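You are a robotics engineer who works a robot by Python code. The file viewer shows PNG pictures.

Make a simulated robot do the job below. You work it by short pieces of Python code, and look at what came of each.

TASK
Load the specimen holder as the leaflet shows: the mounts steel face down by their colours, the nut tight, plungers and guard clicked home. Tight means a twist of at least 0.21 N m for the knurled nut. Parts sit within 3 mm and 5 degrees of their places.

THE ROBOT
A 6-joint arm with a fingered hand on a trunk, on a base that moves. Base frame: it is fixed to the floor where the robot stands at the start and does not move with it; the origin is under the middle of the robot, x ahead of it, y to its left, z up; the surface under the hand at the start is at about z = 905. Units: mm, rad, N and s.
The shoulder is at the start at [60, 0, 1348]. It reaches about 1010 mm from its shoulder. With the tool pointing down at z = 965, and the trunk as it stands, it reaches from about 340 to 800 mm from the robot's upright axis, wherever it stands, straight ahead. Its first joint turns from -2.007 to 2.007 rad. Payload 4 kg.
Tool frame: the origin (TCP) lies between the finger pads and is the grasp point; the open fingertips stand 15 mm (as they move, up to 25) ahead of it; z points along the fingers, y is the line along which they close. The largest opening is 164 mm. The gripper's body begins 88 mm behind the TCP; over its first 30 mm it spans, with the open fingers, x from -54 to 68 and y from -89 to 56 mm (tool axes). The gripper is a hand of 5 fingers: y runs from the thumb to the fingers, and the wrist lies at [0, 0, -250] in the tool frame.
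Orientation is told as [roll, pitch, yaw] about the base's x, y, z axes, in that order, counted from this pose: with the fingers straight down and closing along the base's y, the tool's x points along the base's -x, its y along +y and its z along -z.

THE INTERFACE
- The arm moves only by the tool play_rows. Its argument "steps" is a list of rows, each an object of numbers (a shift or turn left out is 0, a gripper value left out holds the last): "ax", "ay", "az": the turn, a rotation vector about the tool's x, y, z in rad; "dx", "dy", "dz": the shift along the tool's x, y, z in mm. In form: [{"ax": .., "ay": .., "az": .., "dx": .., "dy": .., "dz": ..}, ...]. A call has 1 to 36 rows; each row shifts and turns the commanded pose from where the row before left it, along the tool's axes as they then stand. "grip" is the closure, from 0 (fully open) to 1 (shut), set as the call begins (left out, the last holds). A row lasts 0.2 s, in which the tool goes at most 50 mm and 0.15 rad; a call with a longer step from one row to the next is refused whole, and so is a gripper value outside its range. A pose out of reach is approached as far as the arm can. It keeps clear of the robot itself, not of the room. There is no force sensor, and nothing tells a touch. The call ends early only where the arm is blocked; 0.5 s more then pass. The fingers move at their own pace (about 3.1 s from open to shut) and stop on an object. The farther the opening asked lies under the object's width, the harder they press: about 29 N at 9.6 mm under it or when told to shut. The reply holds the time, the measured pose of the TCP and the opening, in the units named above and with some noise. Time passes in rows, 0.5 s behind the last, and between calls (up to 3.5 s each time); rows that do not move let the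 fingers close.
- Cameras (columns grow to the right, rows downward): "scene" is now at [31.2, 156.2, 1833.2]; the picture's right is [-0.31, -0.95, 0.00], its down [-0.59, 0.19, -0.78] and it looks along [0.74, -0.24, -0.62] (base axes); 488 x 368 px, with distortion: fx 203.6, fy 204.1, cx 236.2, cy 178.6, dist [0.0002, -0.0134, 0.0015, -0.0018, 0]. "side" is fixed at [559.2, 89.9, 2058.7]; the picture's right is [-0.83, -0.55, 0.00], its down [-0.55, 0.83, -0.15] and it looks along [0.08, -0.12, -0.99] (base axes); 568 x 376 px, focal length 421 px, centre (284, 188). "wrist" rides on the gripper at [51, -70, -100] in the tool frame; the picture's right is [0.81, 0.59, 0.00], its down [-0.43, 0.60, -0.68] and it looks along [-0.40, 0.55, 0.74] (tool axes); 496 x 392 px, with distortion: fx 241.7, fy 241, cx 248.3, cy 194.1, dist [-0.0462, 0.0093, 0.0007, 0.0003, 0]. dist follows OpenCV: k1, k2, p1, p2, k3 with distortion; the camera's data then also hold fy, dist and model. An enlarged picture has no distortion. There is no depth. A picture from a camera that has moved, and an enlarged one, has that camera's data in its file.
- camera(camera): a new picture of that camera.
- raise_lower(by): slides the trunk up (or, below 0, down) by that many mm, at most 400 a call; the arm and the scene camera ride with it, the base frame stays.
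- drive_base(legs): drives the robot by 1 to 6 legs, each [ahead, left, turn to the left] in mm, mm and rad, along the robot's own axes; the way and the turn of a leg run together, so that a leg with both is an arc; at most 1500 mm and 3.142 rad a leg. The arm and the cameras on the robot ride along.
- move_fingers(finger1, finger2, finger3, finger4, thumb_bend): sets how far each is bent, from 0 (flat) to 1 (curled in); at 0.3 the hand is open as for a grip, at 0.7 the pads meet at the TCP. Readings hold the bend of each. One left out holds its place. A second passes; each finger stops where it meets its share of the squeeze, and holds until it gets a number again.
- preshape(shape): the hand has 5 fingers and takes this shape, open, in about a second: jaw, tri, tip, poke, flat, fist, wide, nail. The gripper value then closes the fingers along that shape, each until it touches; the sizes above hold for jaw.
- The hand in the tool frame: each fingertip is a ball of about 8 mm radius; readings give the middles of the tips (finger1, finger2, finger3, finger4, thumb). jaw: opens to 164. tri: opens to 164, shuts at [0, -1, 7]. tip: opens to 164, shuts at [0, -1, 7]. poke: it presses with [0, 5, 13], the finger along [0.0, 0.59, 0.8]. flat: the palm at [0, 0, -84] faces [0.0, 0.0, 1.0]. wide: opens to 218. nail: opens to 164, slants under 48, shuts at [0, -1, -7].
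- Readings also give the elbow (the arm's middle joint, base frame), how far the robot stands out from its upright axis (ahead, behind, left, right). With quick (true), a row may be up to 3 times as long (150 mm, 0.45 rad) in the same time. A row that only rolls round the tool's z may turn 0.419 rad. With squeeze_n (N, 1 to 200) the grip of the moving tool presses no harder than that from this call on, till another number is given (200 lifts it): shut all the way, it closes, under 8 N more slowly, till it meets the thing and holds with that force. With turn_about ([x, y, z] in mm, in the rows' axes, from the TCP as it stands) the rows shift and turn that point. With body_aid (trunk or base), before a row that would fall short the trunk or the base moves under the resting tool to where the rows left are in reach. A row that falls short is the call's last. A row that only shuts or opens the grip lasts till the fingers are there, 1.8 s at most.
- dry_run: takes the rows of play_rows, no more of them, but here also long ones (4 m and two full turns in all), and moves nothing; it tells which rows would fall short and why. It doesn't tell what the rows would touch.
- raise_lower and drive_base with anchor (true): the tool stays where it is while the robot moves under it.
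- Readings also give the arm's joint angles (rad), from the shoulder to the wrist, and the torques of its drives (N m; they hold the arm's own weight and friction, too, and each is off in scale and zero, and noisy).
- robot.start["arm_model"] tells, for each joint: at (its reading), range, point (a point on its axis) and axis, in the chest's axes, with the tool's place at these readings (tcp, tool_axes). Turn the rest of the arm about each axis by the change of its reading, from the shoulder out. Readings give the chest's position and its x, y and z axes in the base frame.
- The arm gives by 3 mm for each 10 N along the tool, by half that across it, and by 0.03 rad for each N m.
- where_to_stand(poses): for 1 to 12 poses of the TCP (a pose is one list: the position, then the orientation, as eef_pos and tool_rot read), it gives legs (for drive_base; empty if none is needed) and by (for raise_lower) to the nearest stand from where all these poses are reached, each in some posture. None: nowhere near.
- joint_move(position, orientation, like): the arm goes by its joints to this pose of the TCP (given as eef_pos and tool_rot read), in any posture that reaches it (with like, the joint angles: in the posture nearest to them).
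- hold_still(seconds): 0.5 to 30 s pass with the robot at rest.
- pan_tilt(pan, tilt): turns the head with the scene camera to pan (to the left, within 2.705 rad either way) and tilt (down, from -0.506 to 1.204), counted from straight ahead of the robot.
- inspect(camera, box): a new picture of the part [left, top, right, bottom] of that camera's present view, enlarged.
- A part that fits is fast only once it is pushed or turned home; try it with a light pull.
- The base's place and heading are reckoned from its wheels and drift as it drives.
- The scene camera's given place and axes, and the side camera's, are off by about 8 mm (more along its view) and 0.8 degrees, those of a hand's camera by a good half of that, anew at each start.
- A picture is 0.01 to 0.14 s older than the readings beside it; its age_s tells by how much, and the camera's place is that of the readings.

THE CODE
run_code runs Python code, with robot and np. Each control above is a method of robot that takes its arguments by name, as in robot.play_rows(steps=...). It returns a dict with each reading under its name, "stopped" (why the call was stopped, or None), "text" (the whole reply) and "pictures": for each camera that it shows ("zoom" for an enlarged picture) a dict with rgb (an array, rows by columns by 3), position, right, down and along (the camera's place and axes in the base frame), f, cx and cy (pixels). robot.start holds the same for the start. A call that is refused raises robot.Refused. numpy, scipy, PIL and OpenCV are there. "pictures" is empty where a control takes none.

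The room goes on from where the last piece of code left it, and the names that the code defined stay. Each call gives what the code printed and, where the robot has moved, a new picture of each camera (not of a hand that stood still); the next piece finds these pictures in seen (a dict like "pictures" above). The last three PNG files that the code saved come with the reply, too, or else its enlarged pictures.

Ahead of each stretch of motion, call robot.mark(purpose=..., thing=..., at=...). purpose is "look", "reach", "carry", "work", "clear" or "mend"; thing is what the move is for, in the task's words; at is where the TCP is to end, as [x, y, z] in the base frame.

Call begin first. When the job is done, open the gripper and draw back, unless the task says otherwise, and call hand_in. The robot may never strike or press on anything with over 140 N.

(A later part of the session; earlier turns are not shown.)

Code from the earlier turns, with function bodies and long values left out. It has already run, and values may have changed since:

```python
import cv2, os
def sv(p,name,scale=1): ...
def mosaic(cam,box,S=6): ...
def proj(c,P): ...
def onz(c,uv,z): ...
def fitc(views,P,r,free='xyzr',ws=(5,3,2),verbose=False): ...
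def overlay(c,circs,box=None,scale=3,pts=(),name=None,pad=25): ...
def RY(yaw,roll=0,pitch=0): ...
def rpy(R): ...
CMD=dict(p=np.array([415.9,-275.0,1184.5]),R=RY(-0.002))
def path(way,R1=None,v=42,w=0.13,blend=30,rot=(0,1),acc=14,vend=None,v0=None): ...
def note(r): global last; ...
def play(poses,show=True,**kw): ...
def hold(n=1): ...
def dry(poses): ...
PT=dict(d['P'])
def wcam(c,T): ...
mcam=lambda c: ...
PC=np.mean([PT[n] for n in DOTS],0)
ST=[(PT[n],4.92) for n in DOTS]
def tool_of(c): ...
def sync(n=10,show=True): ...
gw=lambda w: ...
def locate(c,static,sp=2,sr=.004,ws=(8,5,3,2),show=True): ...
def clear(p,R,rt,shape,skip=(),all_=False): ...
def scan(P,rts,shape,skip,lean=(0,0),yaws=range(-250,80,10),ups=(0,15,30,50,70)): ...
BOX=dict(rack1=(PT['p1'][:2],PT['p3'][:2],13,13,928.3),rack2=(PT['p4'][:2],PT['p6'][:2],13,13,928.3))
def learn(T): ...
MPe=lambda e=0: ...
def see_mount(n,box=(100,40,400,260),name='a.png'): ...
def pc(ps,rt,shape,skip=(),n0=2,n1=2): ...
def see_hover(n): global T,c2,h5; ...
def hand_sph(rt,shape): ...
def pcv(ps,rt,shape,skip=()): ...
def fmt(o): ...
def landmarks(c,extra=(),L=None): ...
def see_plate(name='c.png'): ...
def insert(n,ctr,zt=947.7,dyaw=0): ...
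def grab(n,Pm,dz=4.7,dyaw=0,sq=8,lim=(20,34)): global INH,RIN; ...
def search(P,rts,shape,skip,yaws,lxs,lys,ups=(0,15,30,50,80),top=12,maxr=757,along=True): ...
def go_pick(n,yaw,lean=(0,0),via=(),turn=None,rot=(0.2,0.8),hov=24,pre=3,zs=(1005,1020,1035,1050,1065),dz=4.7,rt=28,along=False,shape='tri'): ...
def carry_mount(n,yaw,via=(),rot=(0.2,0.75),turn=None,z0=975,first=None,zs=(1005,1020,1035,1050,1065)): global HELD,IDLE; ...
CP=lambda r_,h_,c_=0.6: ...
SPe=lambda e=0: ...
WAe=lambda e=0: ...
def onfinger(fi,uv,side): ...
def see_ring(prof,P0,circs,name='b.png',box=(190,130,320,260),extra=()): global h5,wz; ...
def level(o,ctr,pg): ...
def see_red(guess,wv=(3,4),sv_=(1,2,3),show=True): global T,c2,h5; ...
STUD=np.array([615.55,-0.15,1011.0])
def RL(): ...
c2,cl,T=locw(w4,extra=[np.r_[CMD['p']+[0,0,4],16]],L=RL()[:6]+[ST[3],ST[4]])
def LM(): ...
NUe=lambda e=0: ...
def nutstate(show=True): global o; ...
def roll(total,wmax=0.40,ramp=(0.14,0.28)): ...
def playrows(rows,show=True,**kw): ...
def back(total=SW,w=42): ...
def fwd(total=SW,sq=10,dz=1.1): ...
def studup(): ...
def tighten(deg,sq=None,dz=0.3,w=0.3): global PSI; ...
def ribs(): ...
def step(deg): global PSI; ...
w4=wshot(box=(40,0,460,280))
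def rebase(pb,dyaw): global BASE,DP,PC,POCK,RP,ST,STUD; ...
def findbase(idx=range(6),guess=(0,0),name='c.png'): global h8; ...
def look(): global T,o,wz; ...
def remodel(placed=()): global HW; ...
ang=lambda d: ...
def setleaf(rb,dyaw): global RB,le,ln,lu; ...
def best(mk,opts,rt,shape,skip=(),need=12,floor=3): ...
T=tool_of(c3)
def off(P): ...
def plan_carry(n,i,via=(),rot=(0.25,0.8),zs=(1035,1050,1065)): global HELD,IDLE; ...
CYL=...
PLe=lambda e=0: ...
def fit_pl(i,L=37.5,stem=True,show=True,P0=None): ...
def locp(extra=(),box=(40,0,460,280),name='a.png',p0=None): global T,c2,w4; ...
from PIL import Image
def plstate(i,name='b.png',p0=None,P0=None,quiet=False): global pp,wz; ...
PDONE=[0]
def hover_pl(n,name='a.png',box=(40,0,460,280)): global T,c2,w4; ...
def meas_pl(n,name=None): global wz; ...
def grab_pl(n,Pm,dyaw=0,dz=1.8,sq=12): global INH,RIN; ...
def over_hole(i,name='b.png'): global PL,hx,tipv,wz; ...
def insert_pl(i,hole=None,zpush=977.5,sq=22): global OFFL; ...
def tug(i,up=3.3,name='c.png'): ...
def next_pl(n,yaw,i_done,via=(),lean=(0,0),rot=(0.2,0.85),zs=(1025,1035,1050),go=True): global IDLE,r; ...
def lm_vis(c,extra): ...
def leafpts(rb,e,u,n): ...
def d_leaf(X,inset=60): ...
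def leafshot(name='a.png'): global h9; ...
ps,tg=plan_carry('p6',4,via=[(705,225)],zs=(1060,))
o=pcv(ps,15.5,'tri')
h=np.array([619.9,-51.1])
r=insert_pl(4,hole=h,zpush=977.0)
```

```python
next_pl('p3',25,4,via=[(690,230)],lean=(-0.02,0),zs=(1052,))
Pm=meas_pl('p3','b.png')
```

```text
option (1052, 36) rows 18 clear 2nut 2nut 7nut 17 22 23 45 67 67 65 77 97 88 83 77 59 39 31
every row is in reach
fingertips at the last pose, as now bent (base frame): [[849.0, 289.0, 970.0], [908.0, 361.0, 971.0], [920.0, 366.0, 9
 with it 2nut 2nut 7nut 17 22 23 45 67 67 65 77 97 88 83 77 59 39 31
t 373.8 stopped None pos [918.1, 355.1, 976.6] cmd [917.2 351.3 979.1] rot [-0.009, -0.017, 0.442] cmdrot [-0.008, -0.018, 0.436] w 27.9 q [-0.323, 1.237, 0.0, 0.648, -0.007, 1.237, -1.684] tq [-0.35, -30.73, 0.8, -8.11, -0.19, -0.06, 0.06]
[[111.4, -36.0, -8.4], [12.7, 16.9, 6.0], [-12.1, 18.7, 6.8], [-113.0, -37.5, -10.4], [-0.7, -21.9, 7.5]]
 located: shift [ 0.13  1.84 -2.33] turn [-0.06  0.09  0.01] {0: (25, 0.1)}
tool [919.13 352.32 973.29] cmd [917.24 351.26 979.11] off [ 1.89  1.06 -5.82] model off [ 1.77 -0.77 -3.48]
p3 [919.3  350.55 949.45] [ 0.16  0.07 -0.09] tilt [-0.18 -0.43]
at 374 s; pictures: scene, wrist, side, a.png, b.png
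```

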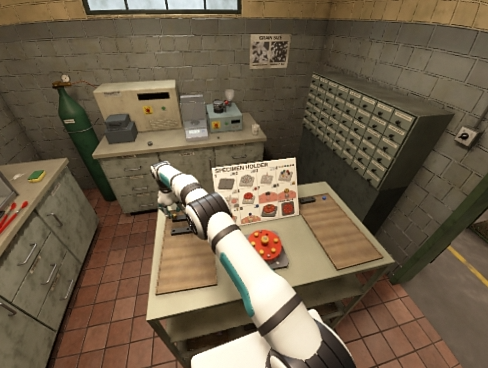

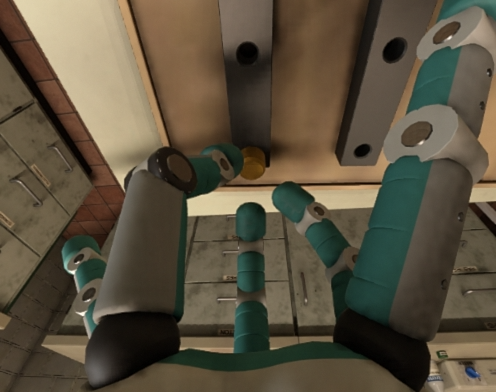

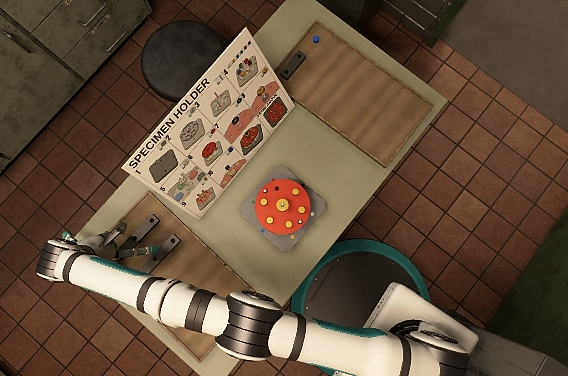

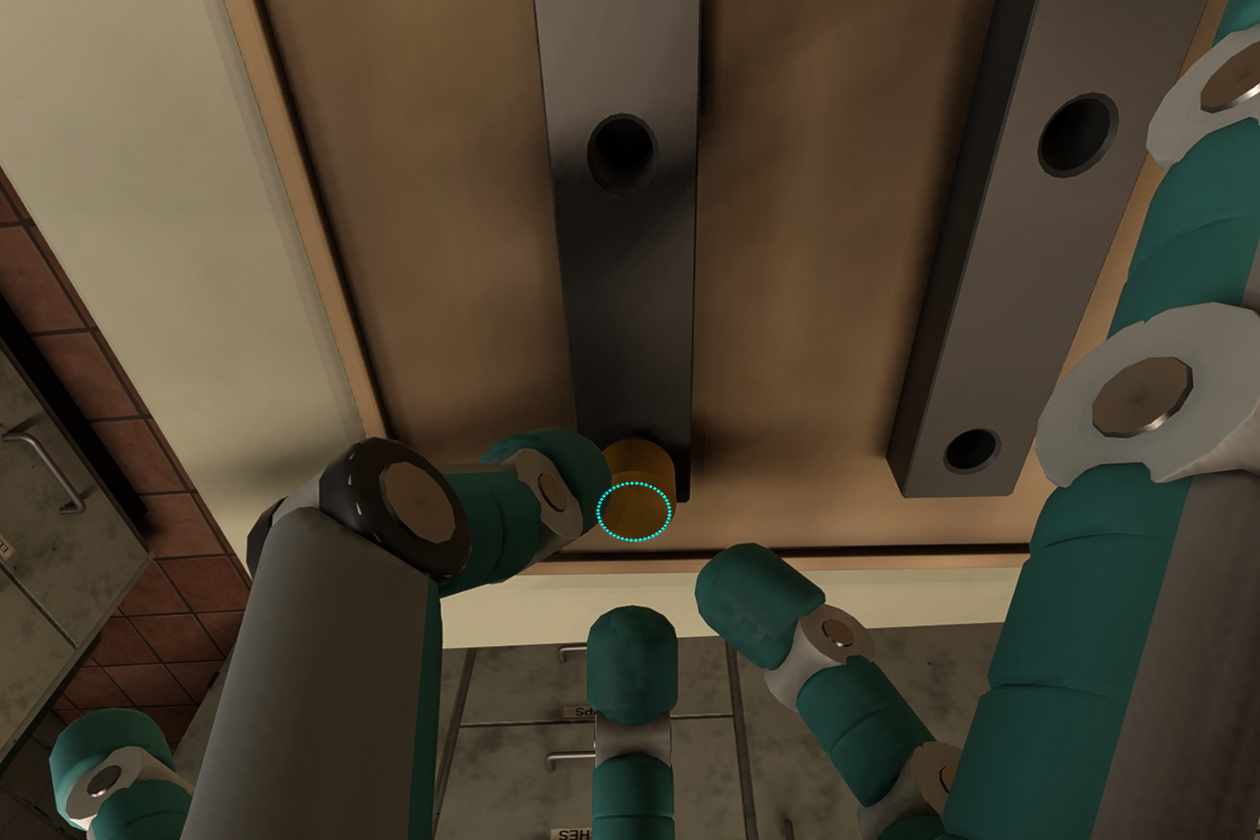

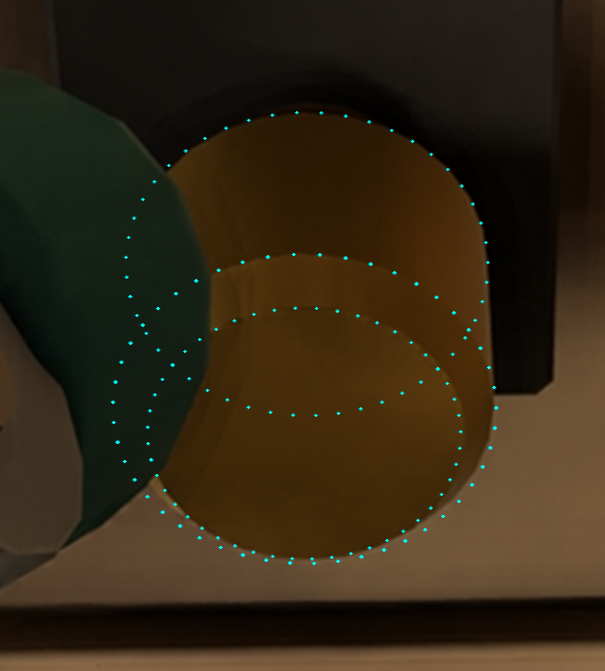

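```python
L=[(PT['p3'],7.75)]+[(np.r_[PT[p][:2],927.25],5.37) for p in ('p2','p5','p6')]
c2,cl=locate(c2,L,sp=2,sr=.0015,ws=(10,6,4,3,2)); T=tool_of(c2); print('tool',T[0],'off',T[0]-CMD['p'])
overlay(c2,cl,box=[500,50,1200,600],scale=1.8,name='a.png'); Pm=meas_pl('p3',None)
```

```text
located: shift [-0.02 -0.11  0.27] turn [-0.3   0.76 -0.3 ] {0: (25, 0.2), 1: (21, 1.0), 2: (17, 0.6), 3: (20, 1.2)}
tool [919.06 352.17 973.52] off [ 1.82  0.91 -5.6 ]
p3 [919.22 350.43 949.61] [ 0.08 -0.05  0.08] tilt [-0.11 -0.41]
at 374 s; pictures: a.png
```

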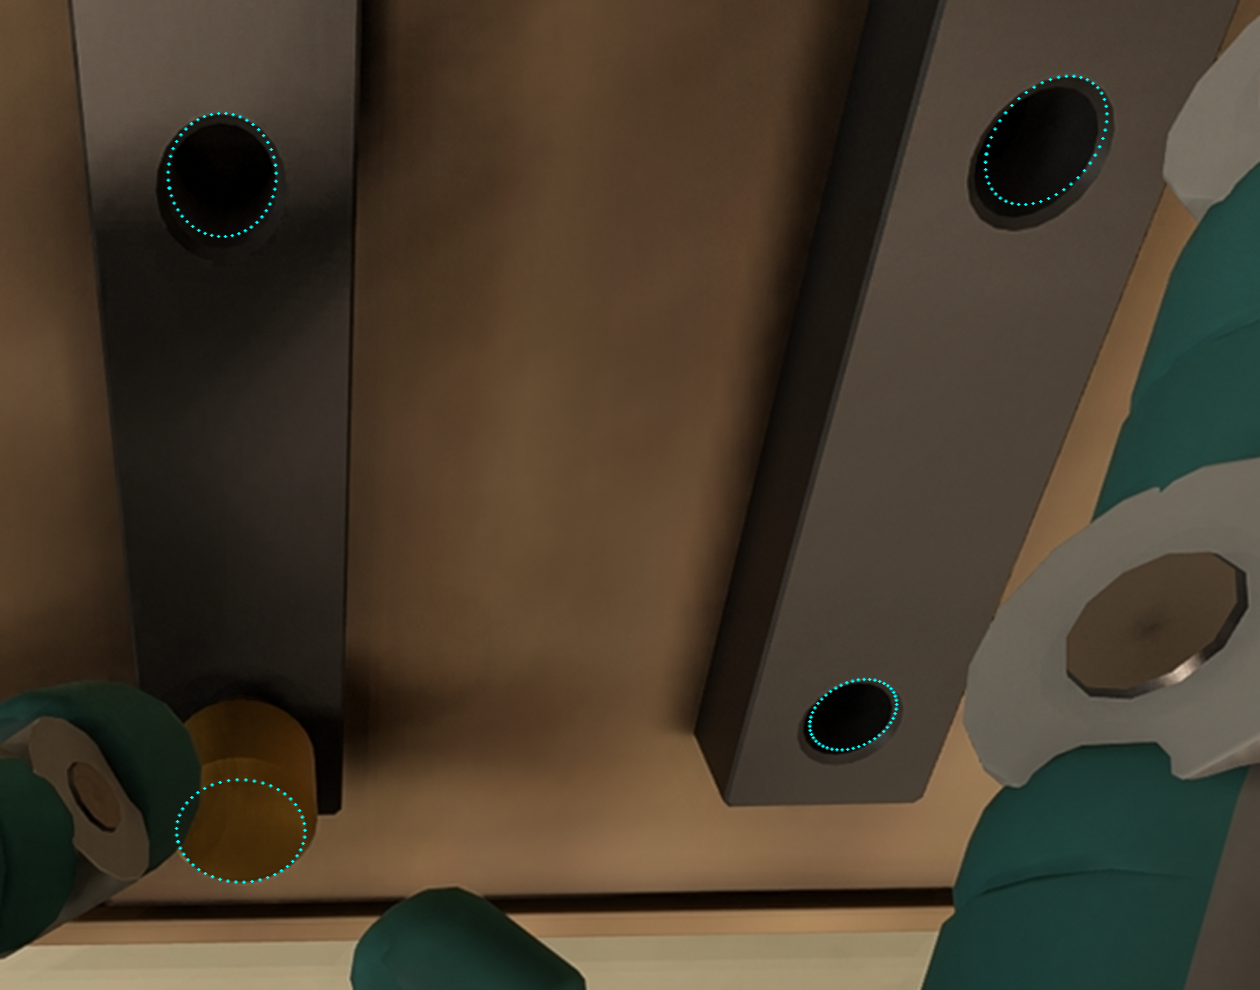

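```python
from scipy.optimize import least_squares
U=np.array([(222,186),(1040,150),(852,718),(241,831)])/1.8+[500,50]; X=np.array([np.r_[PT[p][:2],927.25] for p in ('p2','p5','p6')]+[PT['p3']])
f=lambda d:(proj(dict(w4,position=w4['position']+d),X)-U).ravel()
so=least_squares(f,np.zeros(3)); print(so.x,so.fun.round(1))
c2=dict(w4,position=w4['position']+so.x); c2.pop('_f',None)
c2,cl=locate(c2,L,sp=1,sr=.001,ws=(3,2)); T=tool_of(c2); print('tool',T[0],'off',T[0]-CMD['p'])
overlay(c2,cl,box=[500,50,1200,600],scale=1.8,name='a.png'); Pm=meas_pl('p3',None)
```

```text
[ 0.04  0.77 -1.34] [ 0.9 -1.2 -0.   0.2 -1.3 -0.3  0.2  1.5]
 located: shift [-0.3  -0.14  0.35] turn [-0.01 -0.7   0.25] {0: (25, 0.5), 1: (32, 0.7), 2: (30, 0.7), 3: (36, 0.7)}
tool [918.8  351.12 974.65] off [ 1.56 -0.14 -4.46]
p3 [919.08 349.74 950.2 ] [-0.06 -0.74  0.66] tilt [-0.08 -0.3 ]
at 374 s; pictures: a.png
```

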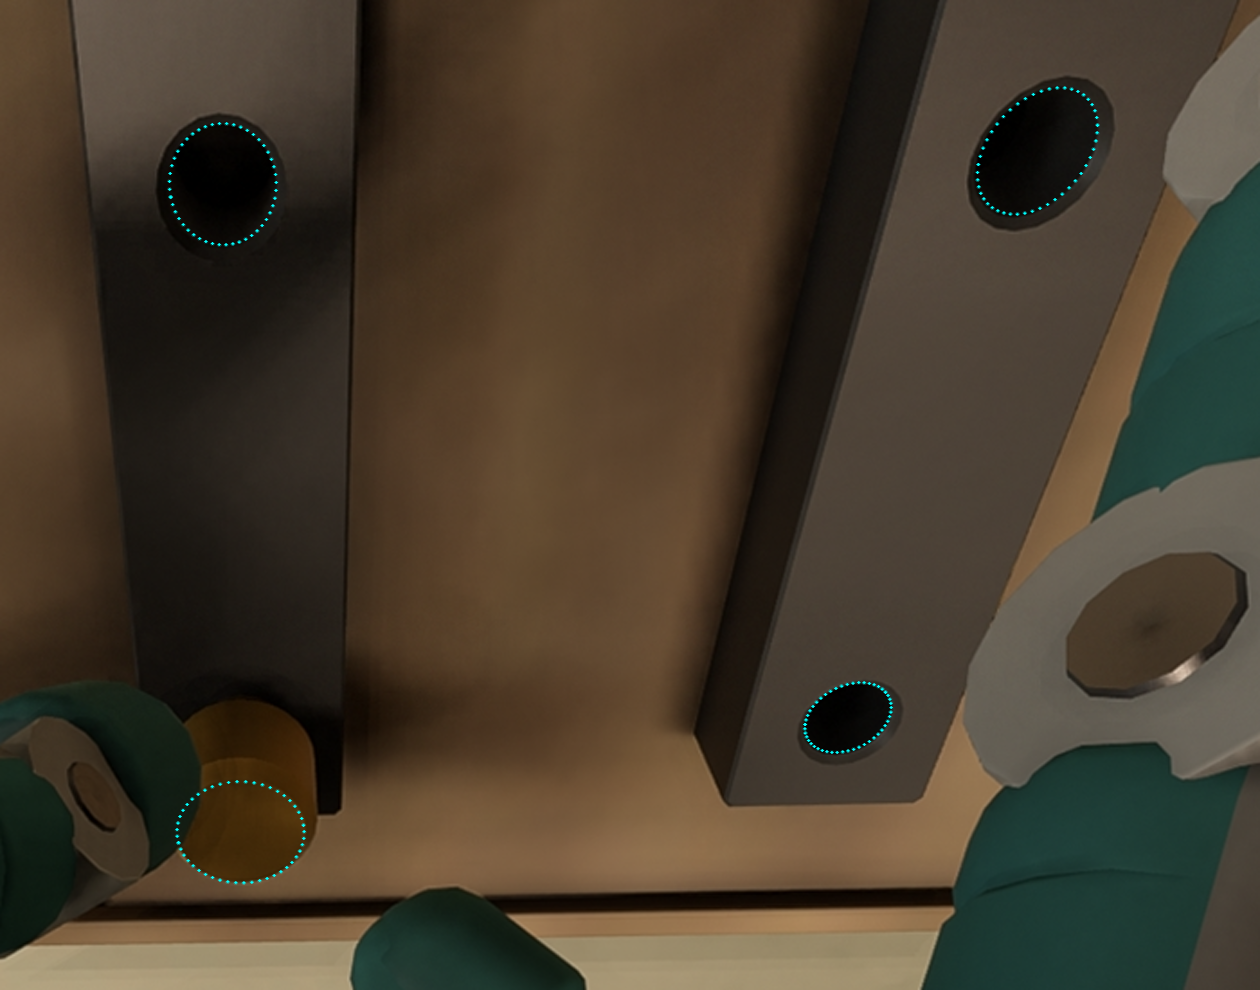

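```python
Pm=np.array([919.1,350.2,949.6])
robot.mark(purpose='reach',thing='plunger',at=(Pm+[0,0,4]).tolist())
grab_pl('p3',Pm,dz=2.9)
INH=np.array([-1.2,1.0,5.0])
for via in [[(700,230)],[(670,210)]]:
    try:
        ps,tg=plan_carry('p3',5,via=via,zs=(1055,)); print(' leaf',min(clear(p+off(p),R,15.5,'tri',skip=tuple(CYL)+tuple(BOX))[0] for p,R in ps))
    except AssertionError as e: print(via,'fail',str(e)[:300])
```

```text
27 20 13 10rack1
t 376.8 stopped None pos [917.0, 352.8, 956.1] cmd [916.9 349.2 957.7] rot [-0.009, -0.017, 0.442] cmdrot [-0.008, -0.018, 0.436] w 14.8 q [-0.321, 1.257, 0.0, 0.665, -0.007, 1.199, -1.688] tq [-0.43, -30.4, 0.84, -8.06, -0.22, -0.05, 0.08]
[[110.0, -35.9, -7.8], [8.3, 11.6, 6.6], [-9.2, 13.1, 6.7], [-111.0, -36.3, -9.2], [-0.7, -14.9, 6.6]]
option (1055, 30) rows 18 clear 12 22 41 63 77 83 90 100 97 73 50 31 29 36 30 25 15 11
 stem 380 380 377 352 314 277 241 207 173 133 95 64 44 33 27 27 11 5
 leaf 67.28664880044286
option (1055, 30) rows 18 clear 12 22 42 64 76 82 88 97 94 76 53 28 25 34 29 25 15 11
 stem 380 380 376 349 311 272 235 200 169 133 95 63 43 30 26 27 12 5
 leaf 67.28664880044286
at 377 s; pictures: scene, wrist, side
```

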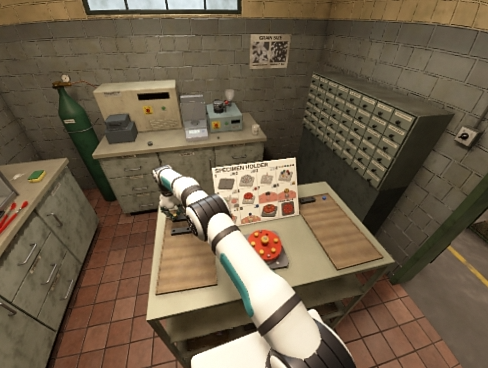

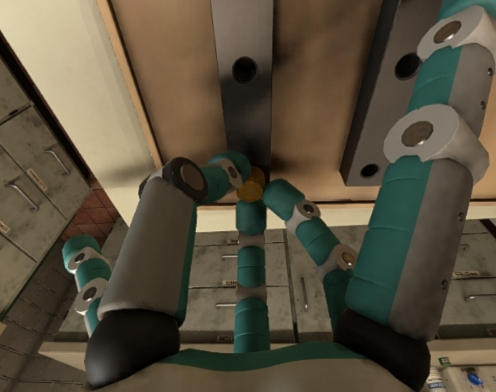

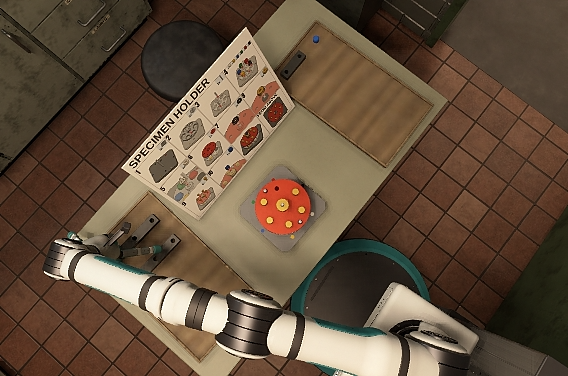

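```python
ps,tg=plan_carry('p3',5,via=[(715,225)],zs=(1052,))
assert min(clear(p+off(p),R,15.5,'tri',skip=tuple(CYL)+tuple(BOX))[0] for p,R in ps)>30
robot.mark(purpose='carry',thing='plunger',at=(tg-[0,0,28]).tolist())
r=play(ps,squeeze_n=16); print(r['fingertips'])
over_hole(5)
```

```text
option (1052, 30) rows 17 clear 12 23 43 65 78 84 89 98 80 58 36 30 39 30 25 15 11
 stem 380 380 375 346 305 265 227 190 149 108 72 48 31 27 27 12 5
t 380.7 stopped None pos [666.6, -31.8, 1010.5] cmd [ 664.2  -33.4 1012. ] rot [-0.009, -0.017, 0.926] cmdrot [-0.008, -0.018, 0.916] w 14.0 q [0.323, 0.438, 0.0, 1.991, 0.019, 0.7, -2.831] tq [-1.01, -18.62, 0.74, -6.33, -0.17, -0.18, 0.15]
[[89.0, -29.1, 4.8], [7.5, 10.6, 5.2], [-9.4, 11.8, 6.8], [-88.7, -29.6, 4.8], [0.6, -14.4, 5.1]]
 located: shift [ 0.36 -1.68  0.13] turn [-0.23 -0.63  0.28] {0: (16, 1.8), 1: (36, 0.0), 2: (36, 0.0)}
 tool [ 665.61  -35.23 1011.68] cmd [ 664.18  -33.37 1012.03] [-0.64 -0.2   0.29]
hole [665.66 -32.25 964.15] vs map [ 0.4  -0.33] head [ 666.58  -33.44 1005.2 ] rel tool [-1.89  0.38  6.51] tilt [ 2.77 -4.35] tip [664.77 -30.59 967.85] tip-hole [-0.9   1.66  3.7 ] tool-cmd [ 1.43 -1.86 -0.35]
at 381 s; pictures: scene, wrist, side, a.png, b.png
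```

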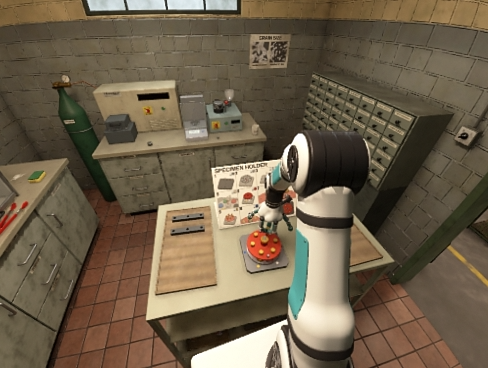

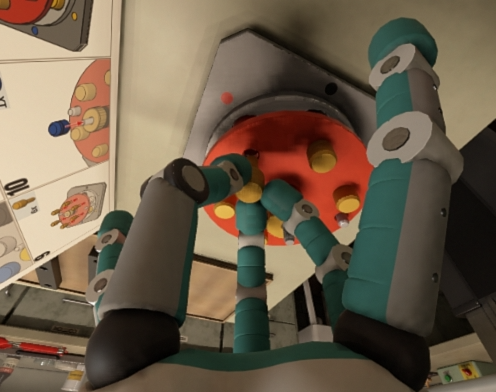

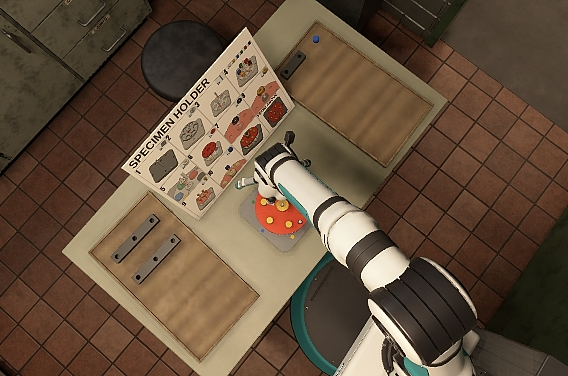

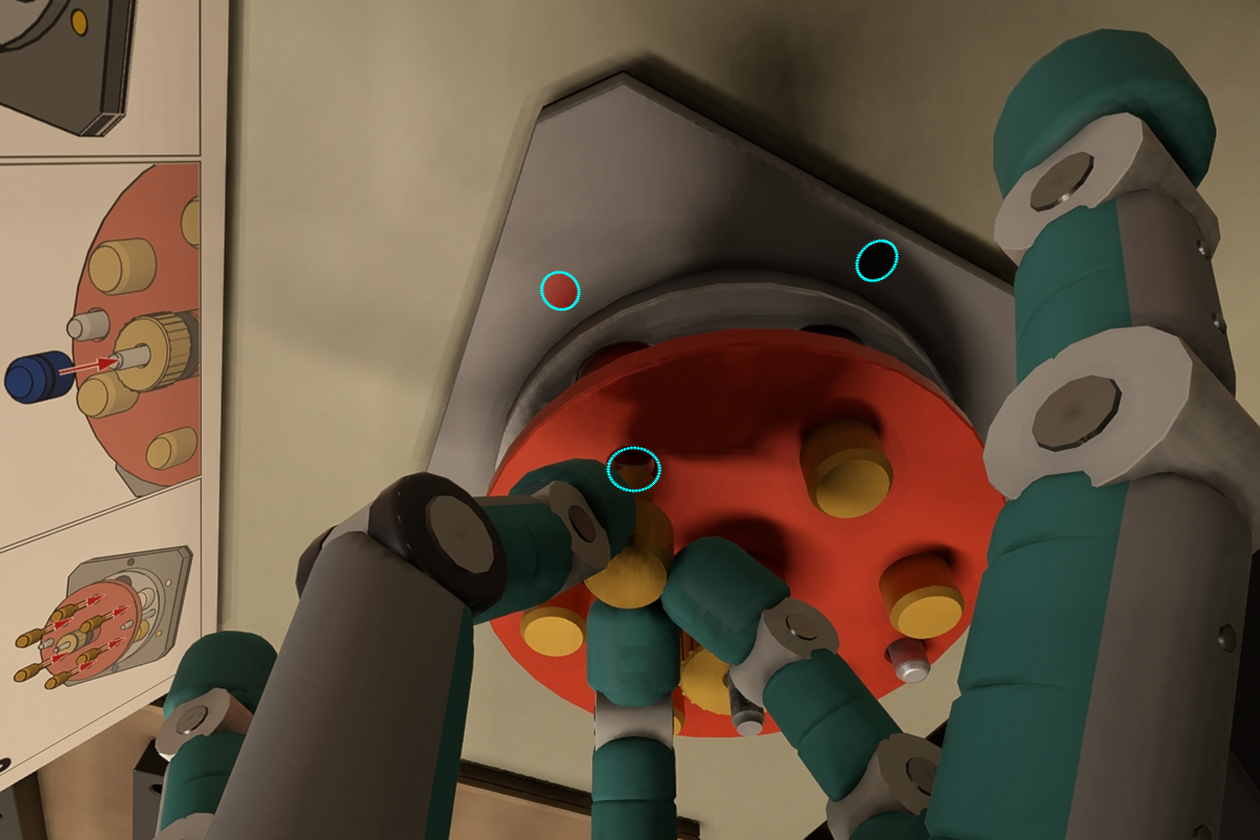

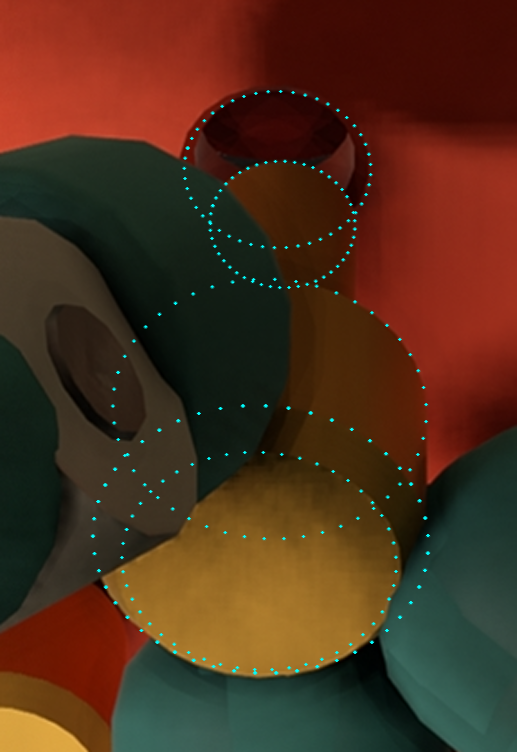

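```python
learn(T); h=np.array([665.9,-32.4])
r=insert_pl(5,hole=h,zpush=977.5,sq=17)
plstate(5,None,p0=np.r_[(CMD['p']+OFFL)[:2],983],P0=np.r_[h,978.3])
assert pp[2]<979.6
tug(5,up=4.6)
```

```text
[[   1.     -1.59 1010.58]
 [   1.13   -1.81 1006.29]
 [   0.8    -1.29 1000.98]
 [   0.07   -0.13  995.78]
 [  -0.62    0.95  990.56]
 [  -0.68    1.04  985.19]
 [  -0.68    1.04  980.41]
 [  -0.68    1.04  977.5 ]]
t 382.8 stopped None pos [667.5, -31.2, 980.5] cmd [663.5 -32.3 977.5] rot [-0.014, -0.016, 0.924] cmdrot [-0.008, -0.018, 0.916] w 15.3 q [0.321, 0.497, 0.0, 1.995, 0.021, 0.632, -2.831] tq [-0.45, -12.79, 0.77, -3.17, -0.18, -0.28, 0.07]
[[89.0, -29.1, 4.8], [7.5, 11.5, 4.2], [-9.4, 11.8, 6.8], [-88.7, -29.6, 4.8], [0.6, -14.4, 5.1]]
 located: shift [ 0.42  0.27 -0.43] turn [ 0.24 -0.74  1.46] {0: (36, 0.1), 1: (36, 0.1)}
 tool [665.29 -33.93 982.57] cmd [663.5  -32.33 977.5 ] [-0.44 -0.65  1.47]
head top [665.82 -31.61 977.51] off hole [ 0.56  0.31 13.36] tilt [ 0.19 -1.12] rel tool [-2.08  1.03  5.08] tool-cmd [ 1.79 -1.6   5.07]
t 383.9 stopped None pos [665.5, -30.9, 983.6] cmd [663.5 -32.3 987.2] rot [-0.01, -0.012, 0.924] cmdrot [-0.008, -0.018, 0.916] w 14.4 q [0.321, 0.487, 0.0, 2.0, 0.019, 0.639, -2.829] tq [-0.1, -22.95, 0.82, -6.99, -0.25, 0.03, 0.11]
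 located: shift [-0.4   0.01  0.91] turn [ 0.08 -0.07  0.47] {0: (36, 0.1), 1: (36, 0.1)}
 tool [664.85 -33.93 984.48] cmd [663.5  -32.33 987.17] [-0.01 -0.11  0.47]
head top [665.54 -31.51 977.48] off hole [ 0.28  0.4  13.33] tilt [-0.12 -1.  ] rel tool [-2.21  0.98  7.03] tool-cmd [ 1.34 -1.6  -2.69]
head rose [-0.28  0.09 -0.03]
at 384 s; pictures: scene, wrist, side, c.png
```

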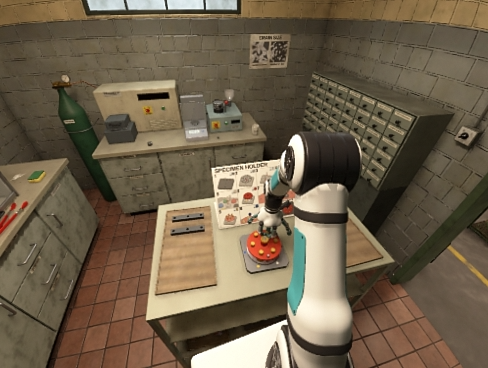

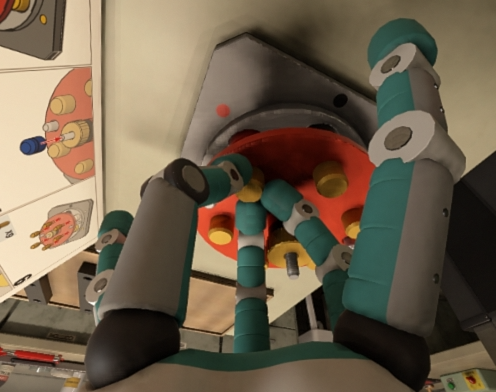

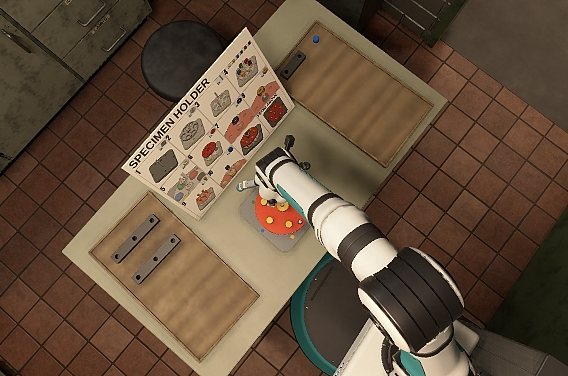

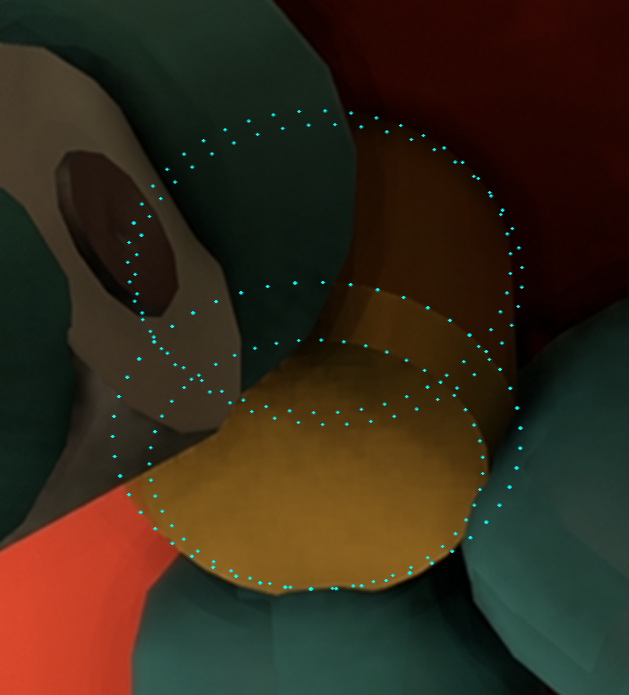

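```python
PDONE.append(5); remodel(PDONE)
m=mosaic('wrist',[0,0,120,190],S=6); Image.fromarray(m['rgb']).rotate(-90,expand=True).save('a.png')
h9=mcam(mosaic('side',[270,15,350,85],S=6)); im=h9['rgb'].copy(); u=proj(h9,PT['cap']); cv2.drawMarker(im,(int(u[0]),int(u[1])),(255,0,255),cv2.MARKER_CROSS,8,1); sv(cv2.resize(im,None,fx=2,fy=2,interpolation=cv2.INTER_CUBIC),'b.png')
for yaw in (0.5,0.0,-0.5):
    print(yaw,robot.where_to_stand(poses=[[820,-462,932,0,0,yaw],[820,-462,1000,0,0,yaw],[627,-2,1018,0,0,yaw],[627,-2,1060,0,0,yaw]])['text'][:300])
print({k:v for k,v in last.items() if k not in('pictures','text')})
for nm,uv,z in [('c',(150,95),925)]: pass
```

```text
0.5 legs: [[-75.0, -450.0, 0.0]]
by: 0.0
0.0 legs: [[-75.0, -450.0, 0.0]]
by: 0.0
-0.5 legs: [[-75.0, -450.0, 0.0]]
by: 0.0
{'stopped': None, 'time_s': 383.9, 'eef_pos': [665.5, -30.9, 983.6], 'tool_rot': [-0.01, -0.012, 0.924], 'grip_width': 14.4, 'shape': 'tri', 'bend': [0.27, 0.68, 0.66, 0.27, 0.66], 'fingertips': [[89.0, -29.1, 4.8], [8.3, 11.5, 6.1], [-9.4, 11.8, 6.8], [-88.7, -29.6, 4.8], [0.6, -14.4, 5.1]], 'joint angles': [0.321, 0.487, 0.0, 2.0, 0.019, 0.639, -2.829], 'joint torques': [-0.1, -22.95, 0.82, -6.99, -0.25, 0.03, 0.11], 'elbow': [397.1, 51.8, 1528.9], "joints allow a turn about the tool's z of": [5.76, -0.175], 'trunk travel left (down, up)': [-766.0, 224.0], 'robot x, y, heading': [151.2, 114.9, 0.003], 'stands out': [608.0, 346.0, 308.0, 308.0], 'chest position': [149.0, 116.5, 1238.2], 'chest axes': [[1.0, 0.0016, -0.002], [-0.0016, 1.0, -0.0002], [0.002, 0.0003, 1.0]], 'head pan, tilt': [-0.314, 0.67]}
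at 384 s; pictures: scene, wrist, side, a.png, b.png
```

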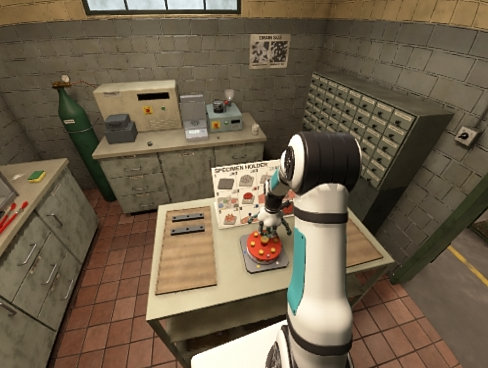

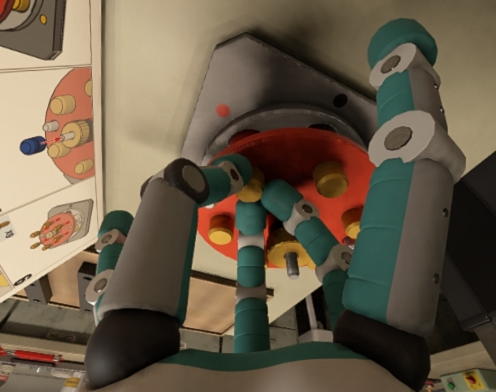

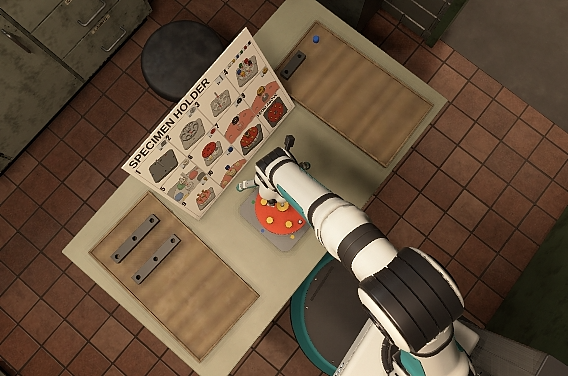

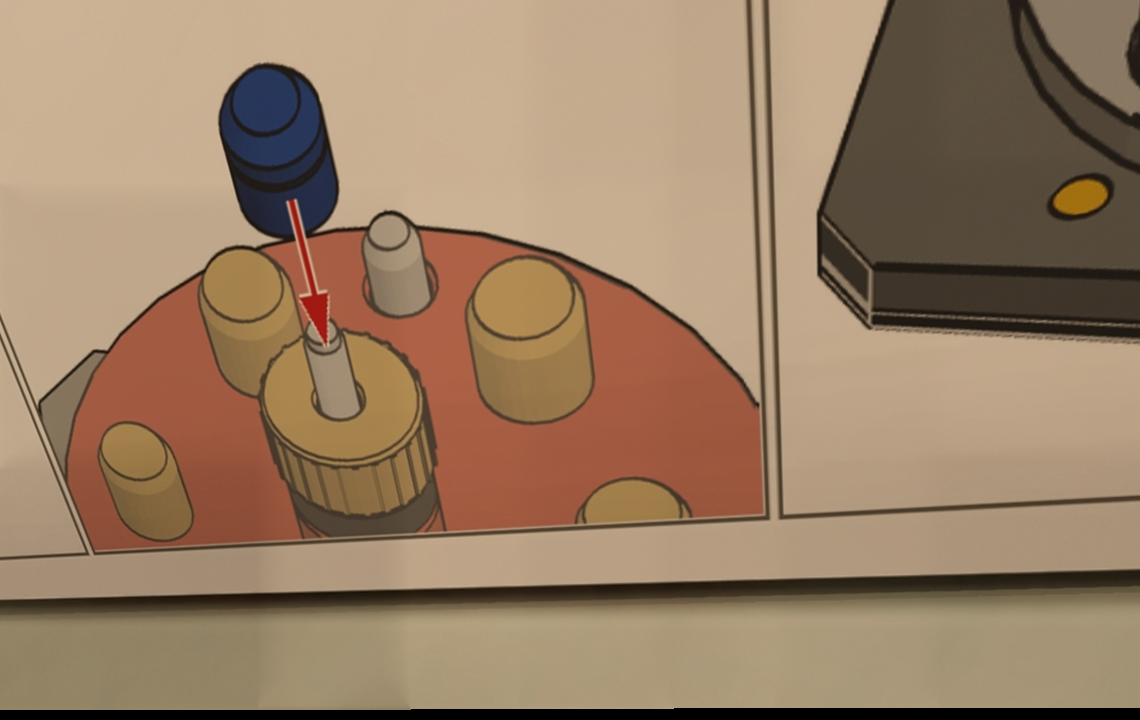

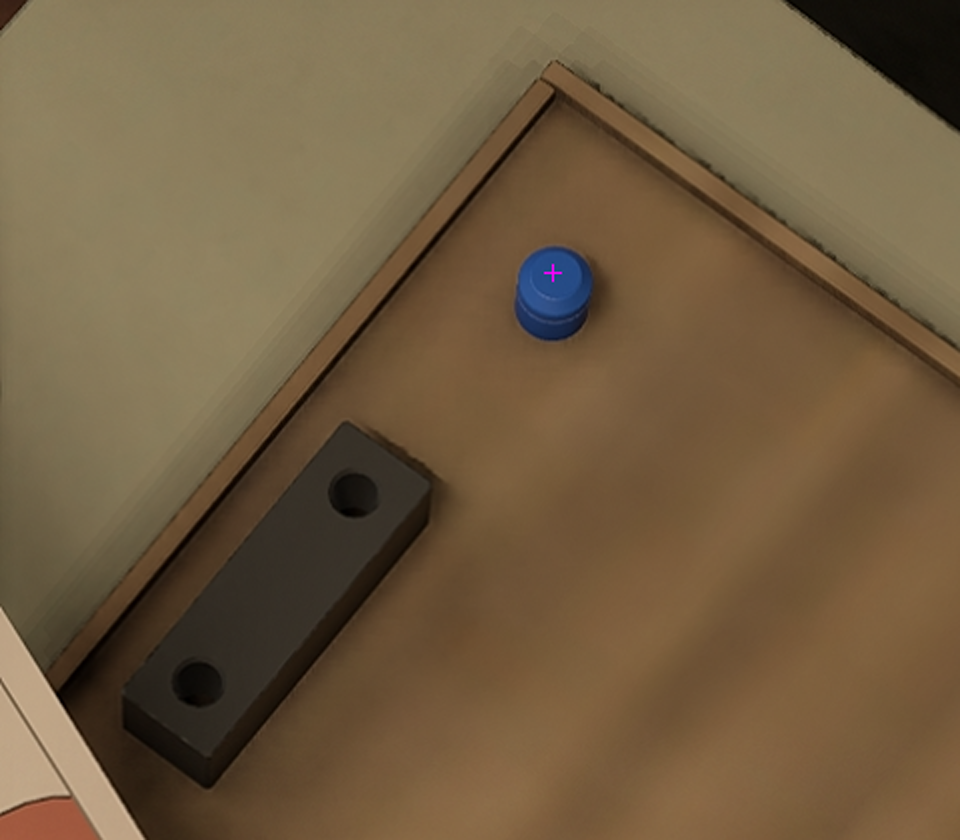

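```python
g=lambda uv,z: onz(h9,np.array(uv,float)/2,z)
ct=fitc([h9],PT['cap']+[0,0,1],5.8,free='xyr',ws=(3,2,1.5),verbose=True); print('cap top',ct)
RH=[fitc([h9],g(uv,928.),5.8,free='xyr',ws=(3,2,1.5),verbose=True) for uv in ((353,493),(198,682))]; print(RH)
cb=fitc([(h9,80,180)],np.r_[ct[:2],912.5],8.8,free='xy',ws=(4,2,1.5),verbose=True); print('cap bottom',cb)
overlay(h9,[ct,cb]+RH,scale=4,name='b.png')
C0=g((553,74),920); C1=g((55,672),920); C2=g((960,372),920); print(C0,C1,C2,[g(uv,928) for uv in ((345,422),(430,485),(122,692),(210,757))])
BOX.clear()
BOX['wallr']=(C0[:2],C1[:2],4,4,923); BOX['walls']=(C0[:2],C0[:2]+(C2-C0)[:2]*3,4,4,923); BOX['rack']=(RH[0][:2],RH[1][:2],13.5,13.5,928.3)
IDLE=[118,104,92]
scan(np.r_[ct[:2],924.6],(15,20),'tri',(),yaws=range(-90,60,10))
```

```text
n [55] med 0.33
cap top [ 820.06 -462.43  928.4     6.5 ]
n [69] med 0.29
n [66] med 0.22
[array([ 829.15, -388.24,  928.  ,    5.72]), array([ 833.42, -328.3 ,  928.  ,    5.66])]
n [72] med 0.04
cap bottom [ 819.79 -461.93  912.5     8.8 ]
[ 850.54 -508.78  920.  ] [ 865.21 -314.88  920.  ] [ 727.27 -498.8   920.  ] [array([ 840.86, -402.48,  928.  ]), array([ 815.3 , -400.45,  928.  ]), array([ 847.14, -316.69,  928.  ]), array([ 820.91, -314.84,  928.  ])]
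  -90:-1wallr -80:-3wallr -70:-4wallr -60:-4wallr -50:-4wallr -40:-3wallr -30:-2wallr -20:0wallr -10:2walls 0:-6walls 10:-6walls 20:4walls 30:5wallr 40:2wallr 50:-1wallr
at 384 s; pictures: b.png
```

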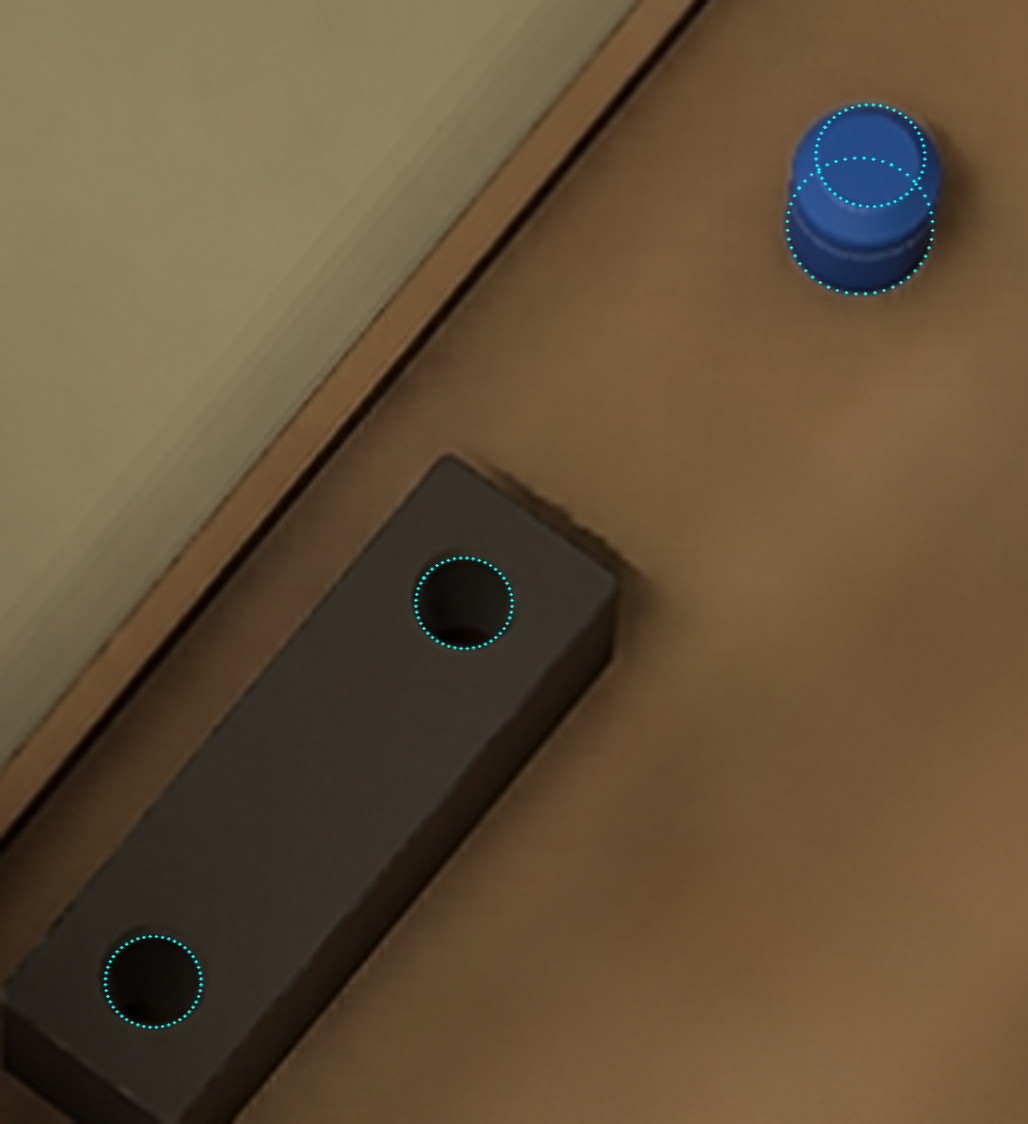

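```python
remodel([0,1,2,3,4]); IDLE=[118,104,92]; a=CMD['p'].copy(); Rc=RY(np.radians(27))
ps=hold(1)+path([np.r_[a[:2],1040],a*[1,1,0]+[0,-50,1050]],Rc,v=30,acc=11,blend=20,rot=(0.35,1))
o=pcv(ps,21,'tri'); print(fmt(o)); remodel(PDONE)
pe=ps[-1][0]; print([round(clear(pe+np.array([-23,-225,0])*u,Rc,21,'tri')[0]) for u in np.linspace(0,1,8)])
assert min(v for v,n in o)>0 and 'every row' in dry(ps)
robot.mark(purpose='clear',thing='plunger',at=pe.tolist())
r=play(ps,grip=gw(28))
robot.mark(purpose='reach',thing='guard',at=(pe+[-23,-225,0]).tolist())
r=robot.drive_base(legs=[[-23,-225,0]]); note(r); print(r['text'][:900])
sync()
```

```text
0nut 0nut 3nut 15 30 41 51 57
[58, 62, 63, 63, 64, 64, 64, 69]
t 387.5 stopped None pos [665.7, -79.6, 1048.5] cmd [ 663.5  -82.3 1050. ] rot [0.001, 0.0, 0.481] cmdrot [0.0, 0.0, 0.471] w 27.1 q [0.408, 0.408, 0.0, 1.915, 0.002, 0.815, -2.459] tq [-0.85, -18.97, 0.73, -6.53, -0.19, -0.11, 0.15]
time_s: 389.7
eef_pos: [644.7, -303.0, 1048.7]
tool_rot: [-0.001, -0.002, 0.482]
grip_width: 27.1
shape: tri
bend: [0.0, 0.63, 0.63, 0.0, 0.63]
fingertips: [[112.4, -36.8, -11.1], [13.3, 17.8, 7.4], [-13.6, 18.6, 6.9], [-113.1, -36.6, -11.9], [0.0, -22.2, 6.9]]
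joint angles: [0.408, 0.408, 0.0, 1.915, 0.003, 0.815, -2.459]
joint torques: [-0.79, -18.65, 0.71, -6.75, -0.12, -0.09, 0.12]
elbow: [346.7, -176.7, 1546.8]
trunk travel left (down, up): [-767.0, 223.0]
robot x, y, heading: [126.3, -110.8, 0.005]
stands out: [648.0, 341.0, 308.0, 314.0]
chest position: [125.3, -108.6, 1238.5]
chest axes: [[1.0, 0.0058, -0.0013], [-0.0058, 1.0, 0.0001], [0.0013, -0.0001, 1.0]]
head pan, tilt: [-0.314, 0.67]
sync [ 643.29 -303.07 1048.  ] [ -0.2   -1.61 484.72] was [ 663.5   -82.33 1050.  ] [  0.     0.   471.24] rms 0.48 10
at 390 s; pictures: scene, wrist, side
```

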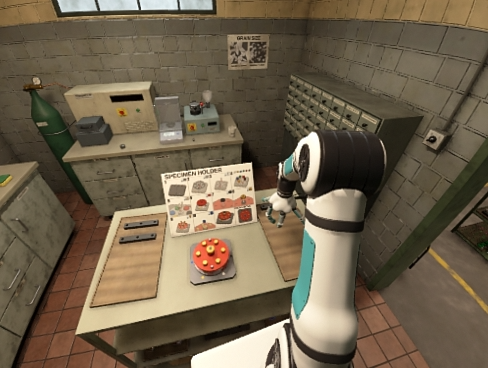

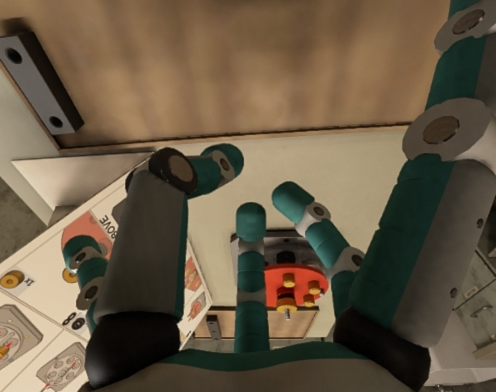

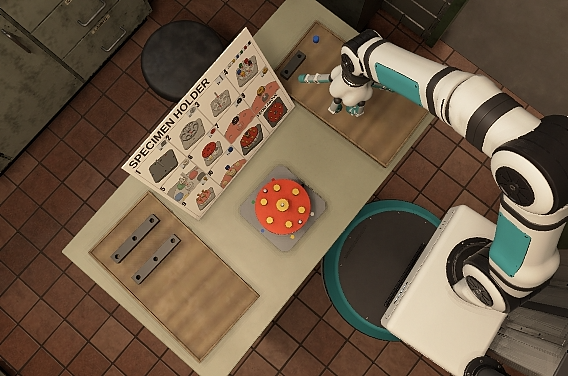

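```python
CMD['p']=np.array([642.5,-305.7,1050.]); CMD['R']=RY(np.radians(27)+0.002); SH=np.array([183.,-109,1238])
pb,dyb=findbase(); print('holder',pb,pb[:2]-PC[:2],np.degrees(dyb))
w4=wcam(mosaic('wrist',[0,0,360,350],S=3),(CMD['p']+[1,-1,-0.5],CMD['R']))
L=[(np.r_[x[:2],928.],5.7) for x in RH]
c2,cl=locate(w4,L,sp=3,sr=.004,ws=(14,8,5,3,2)); T=tool_of(c2); print('tool',T[0],'off',T[0]-CMD['p'],(rpy(T[1])-rpy(CMD['R']))*1000)
overlay(c2,cl+[np.r_[h_[:2],978.6,7.75] for h_ in HW]+[np.r_[STUD[:2],1011.7,3]]+[np.r_[q[0],q[1]] for q in ST[:6]],box=[0,0,2000,2000],scale=1.2,name='a.png')
```

```text
view 0 adj [ 0.  0. -0.  0. -0.  0.] {0: (18, 0.1), 1: (19, 0.2), 2: (24, 0.2), 3: (24, 0.2), 4: (24, 0.1), 5: (22, 0.0)}
 pose [627.32  -1.71 920.57] rpy deg [-0.    0.   -0.01]
holder [627.32  -1.71 920.57] [-0.01 -0.  ] -0.01222441382550075
 located: shift [-1.77 -0.18 -2.56] turn [-0.84  1.8   0.18] {0: (20, 0.5), 1: (34, 0.9)}
tool [ 641.53 -306.96 1046.84] off [-0.97 -1.26 -3.16] [0.07 1.99 0.18]
at 390 s; pictures: c.png, a.png
```

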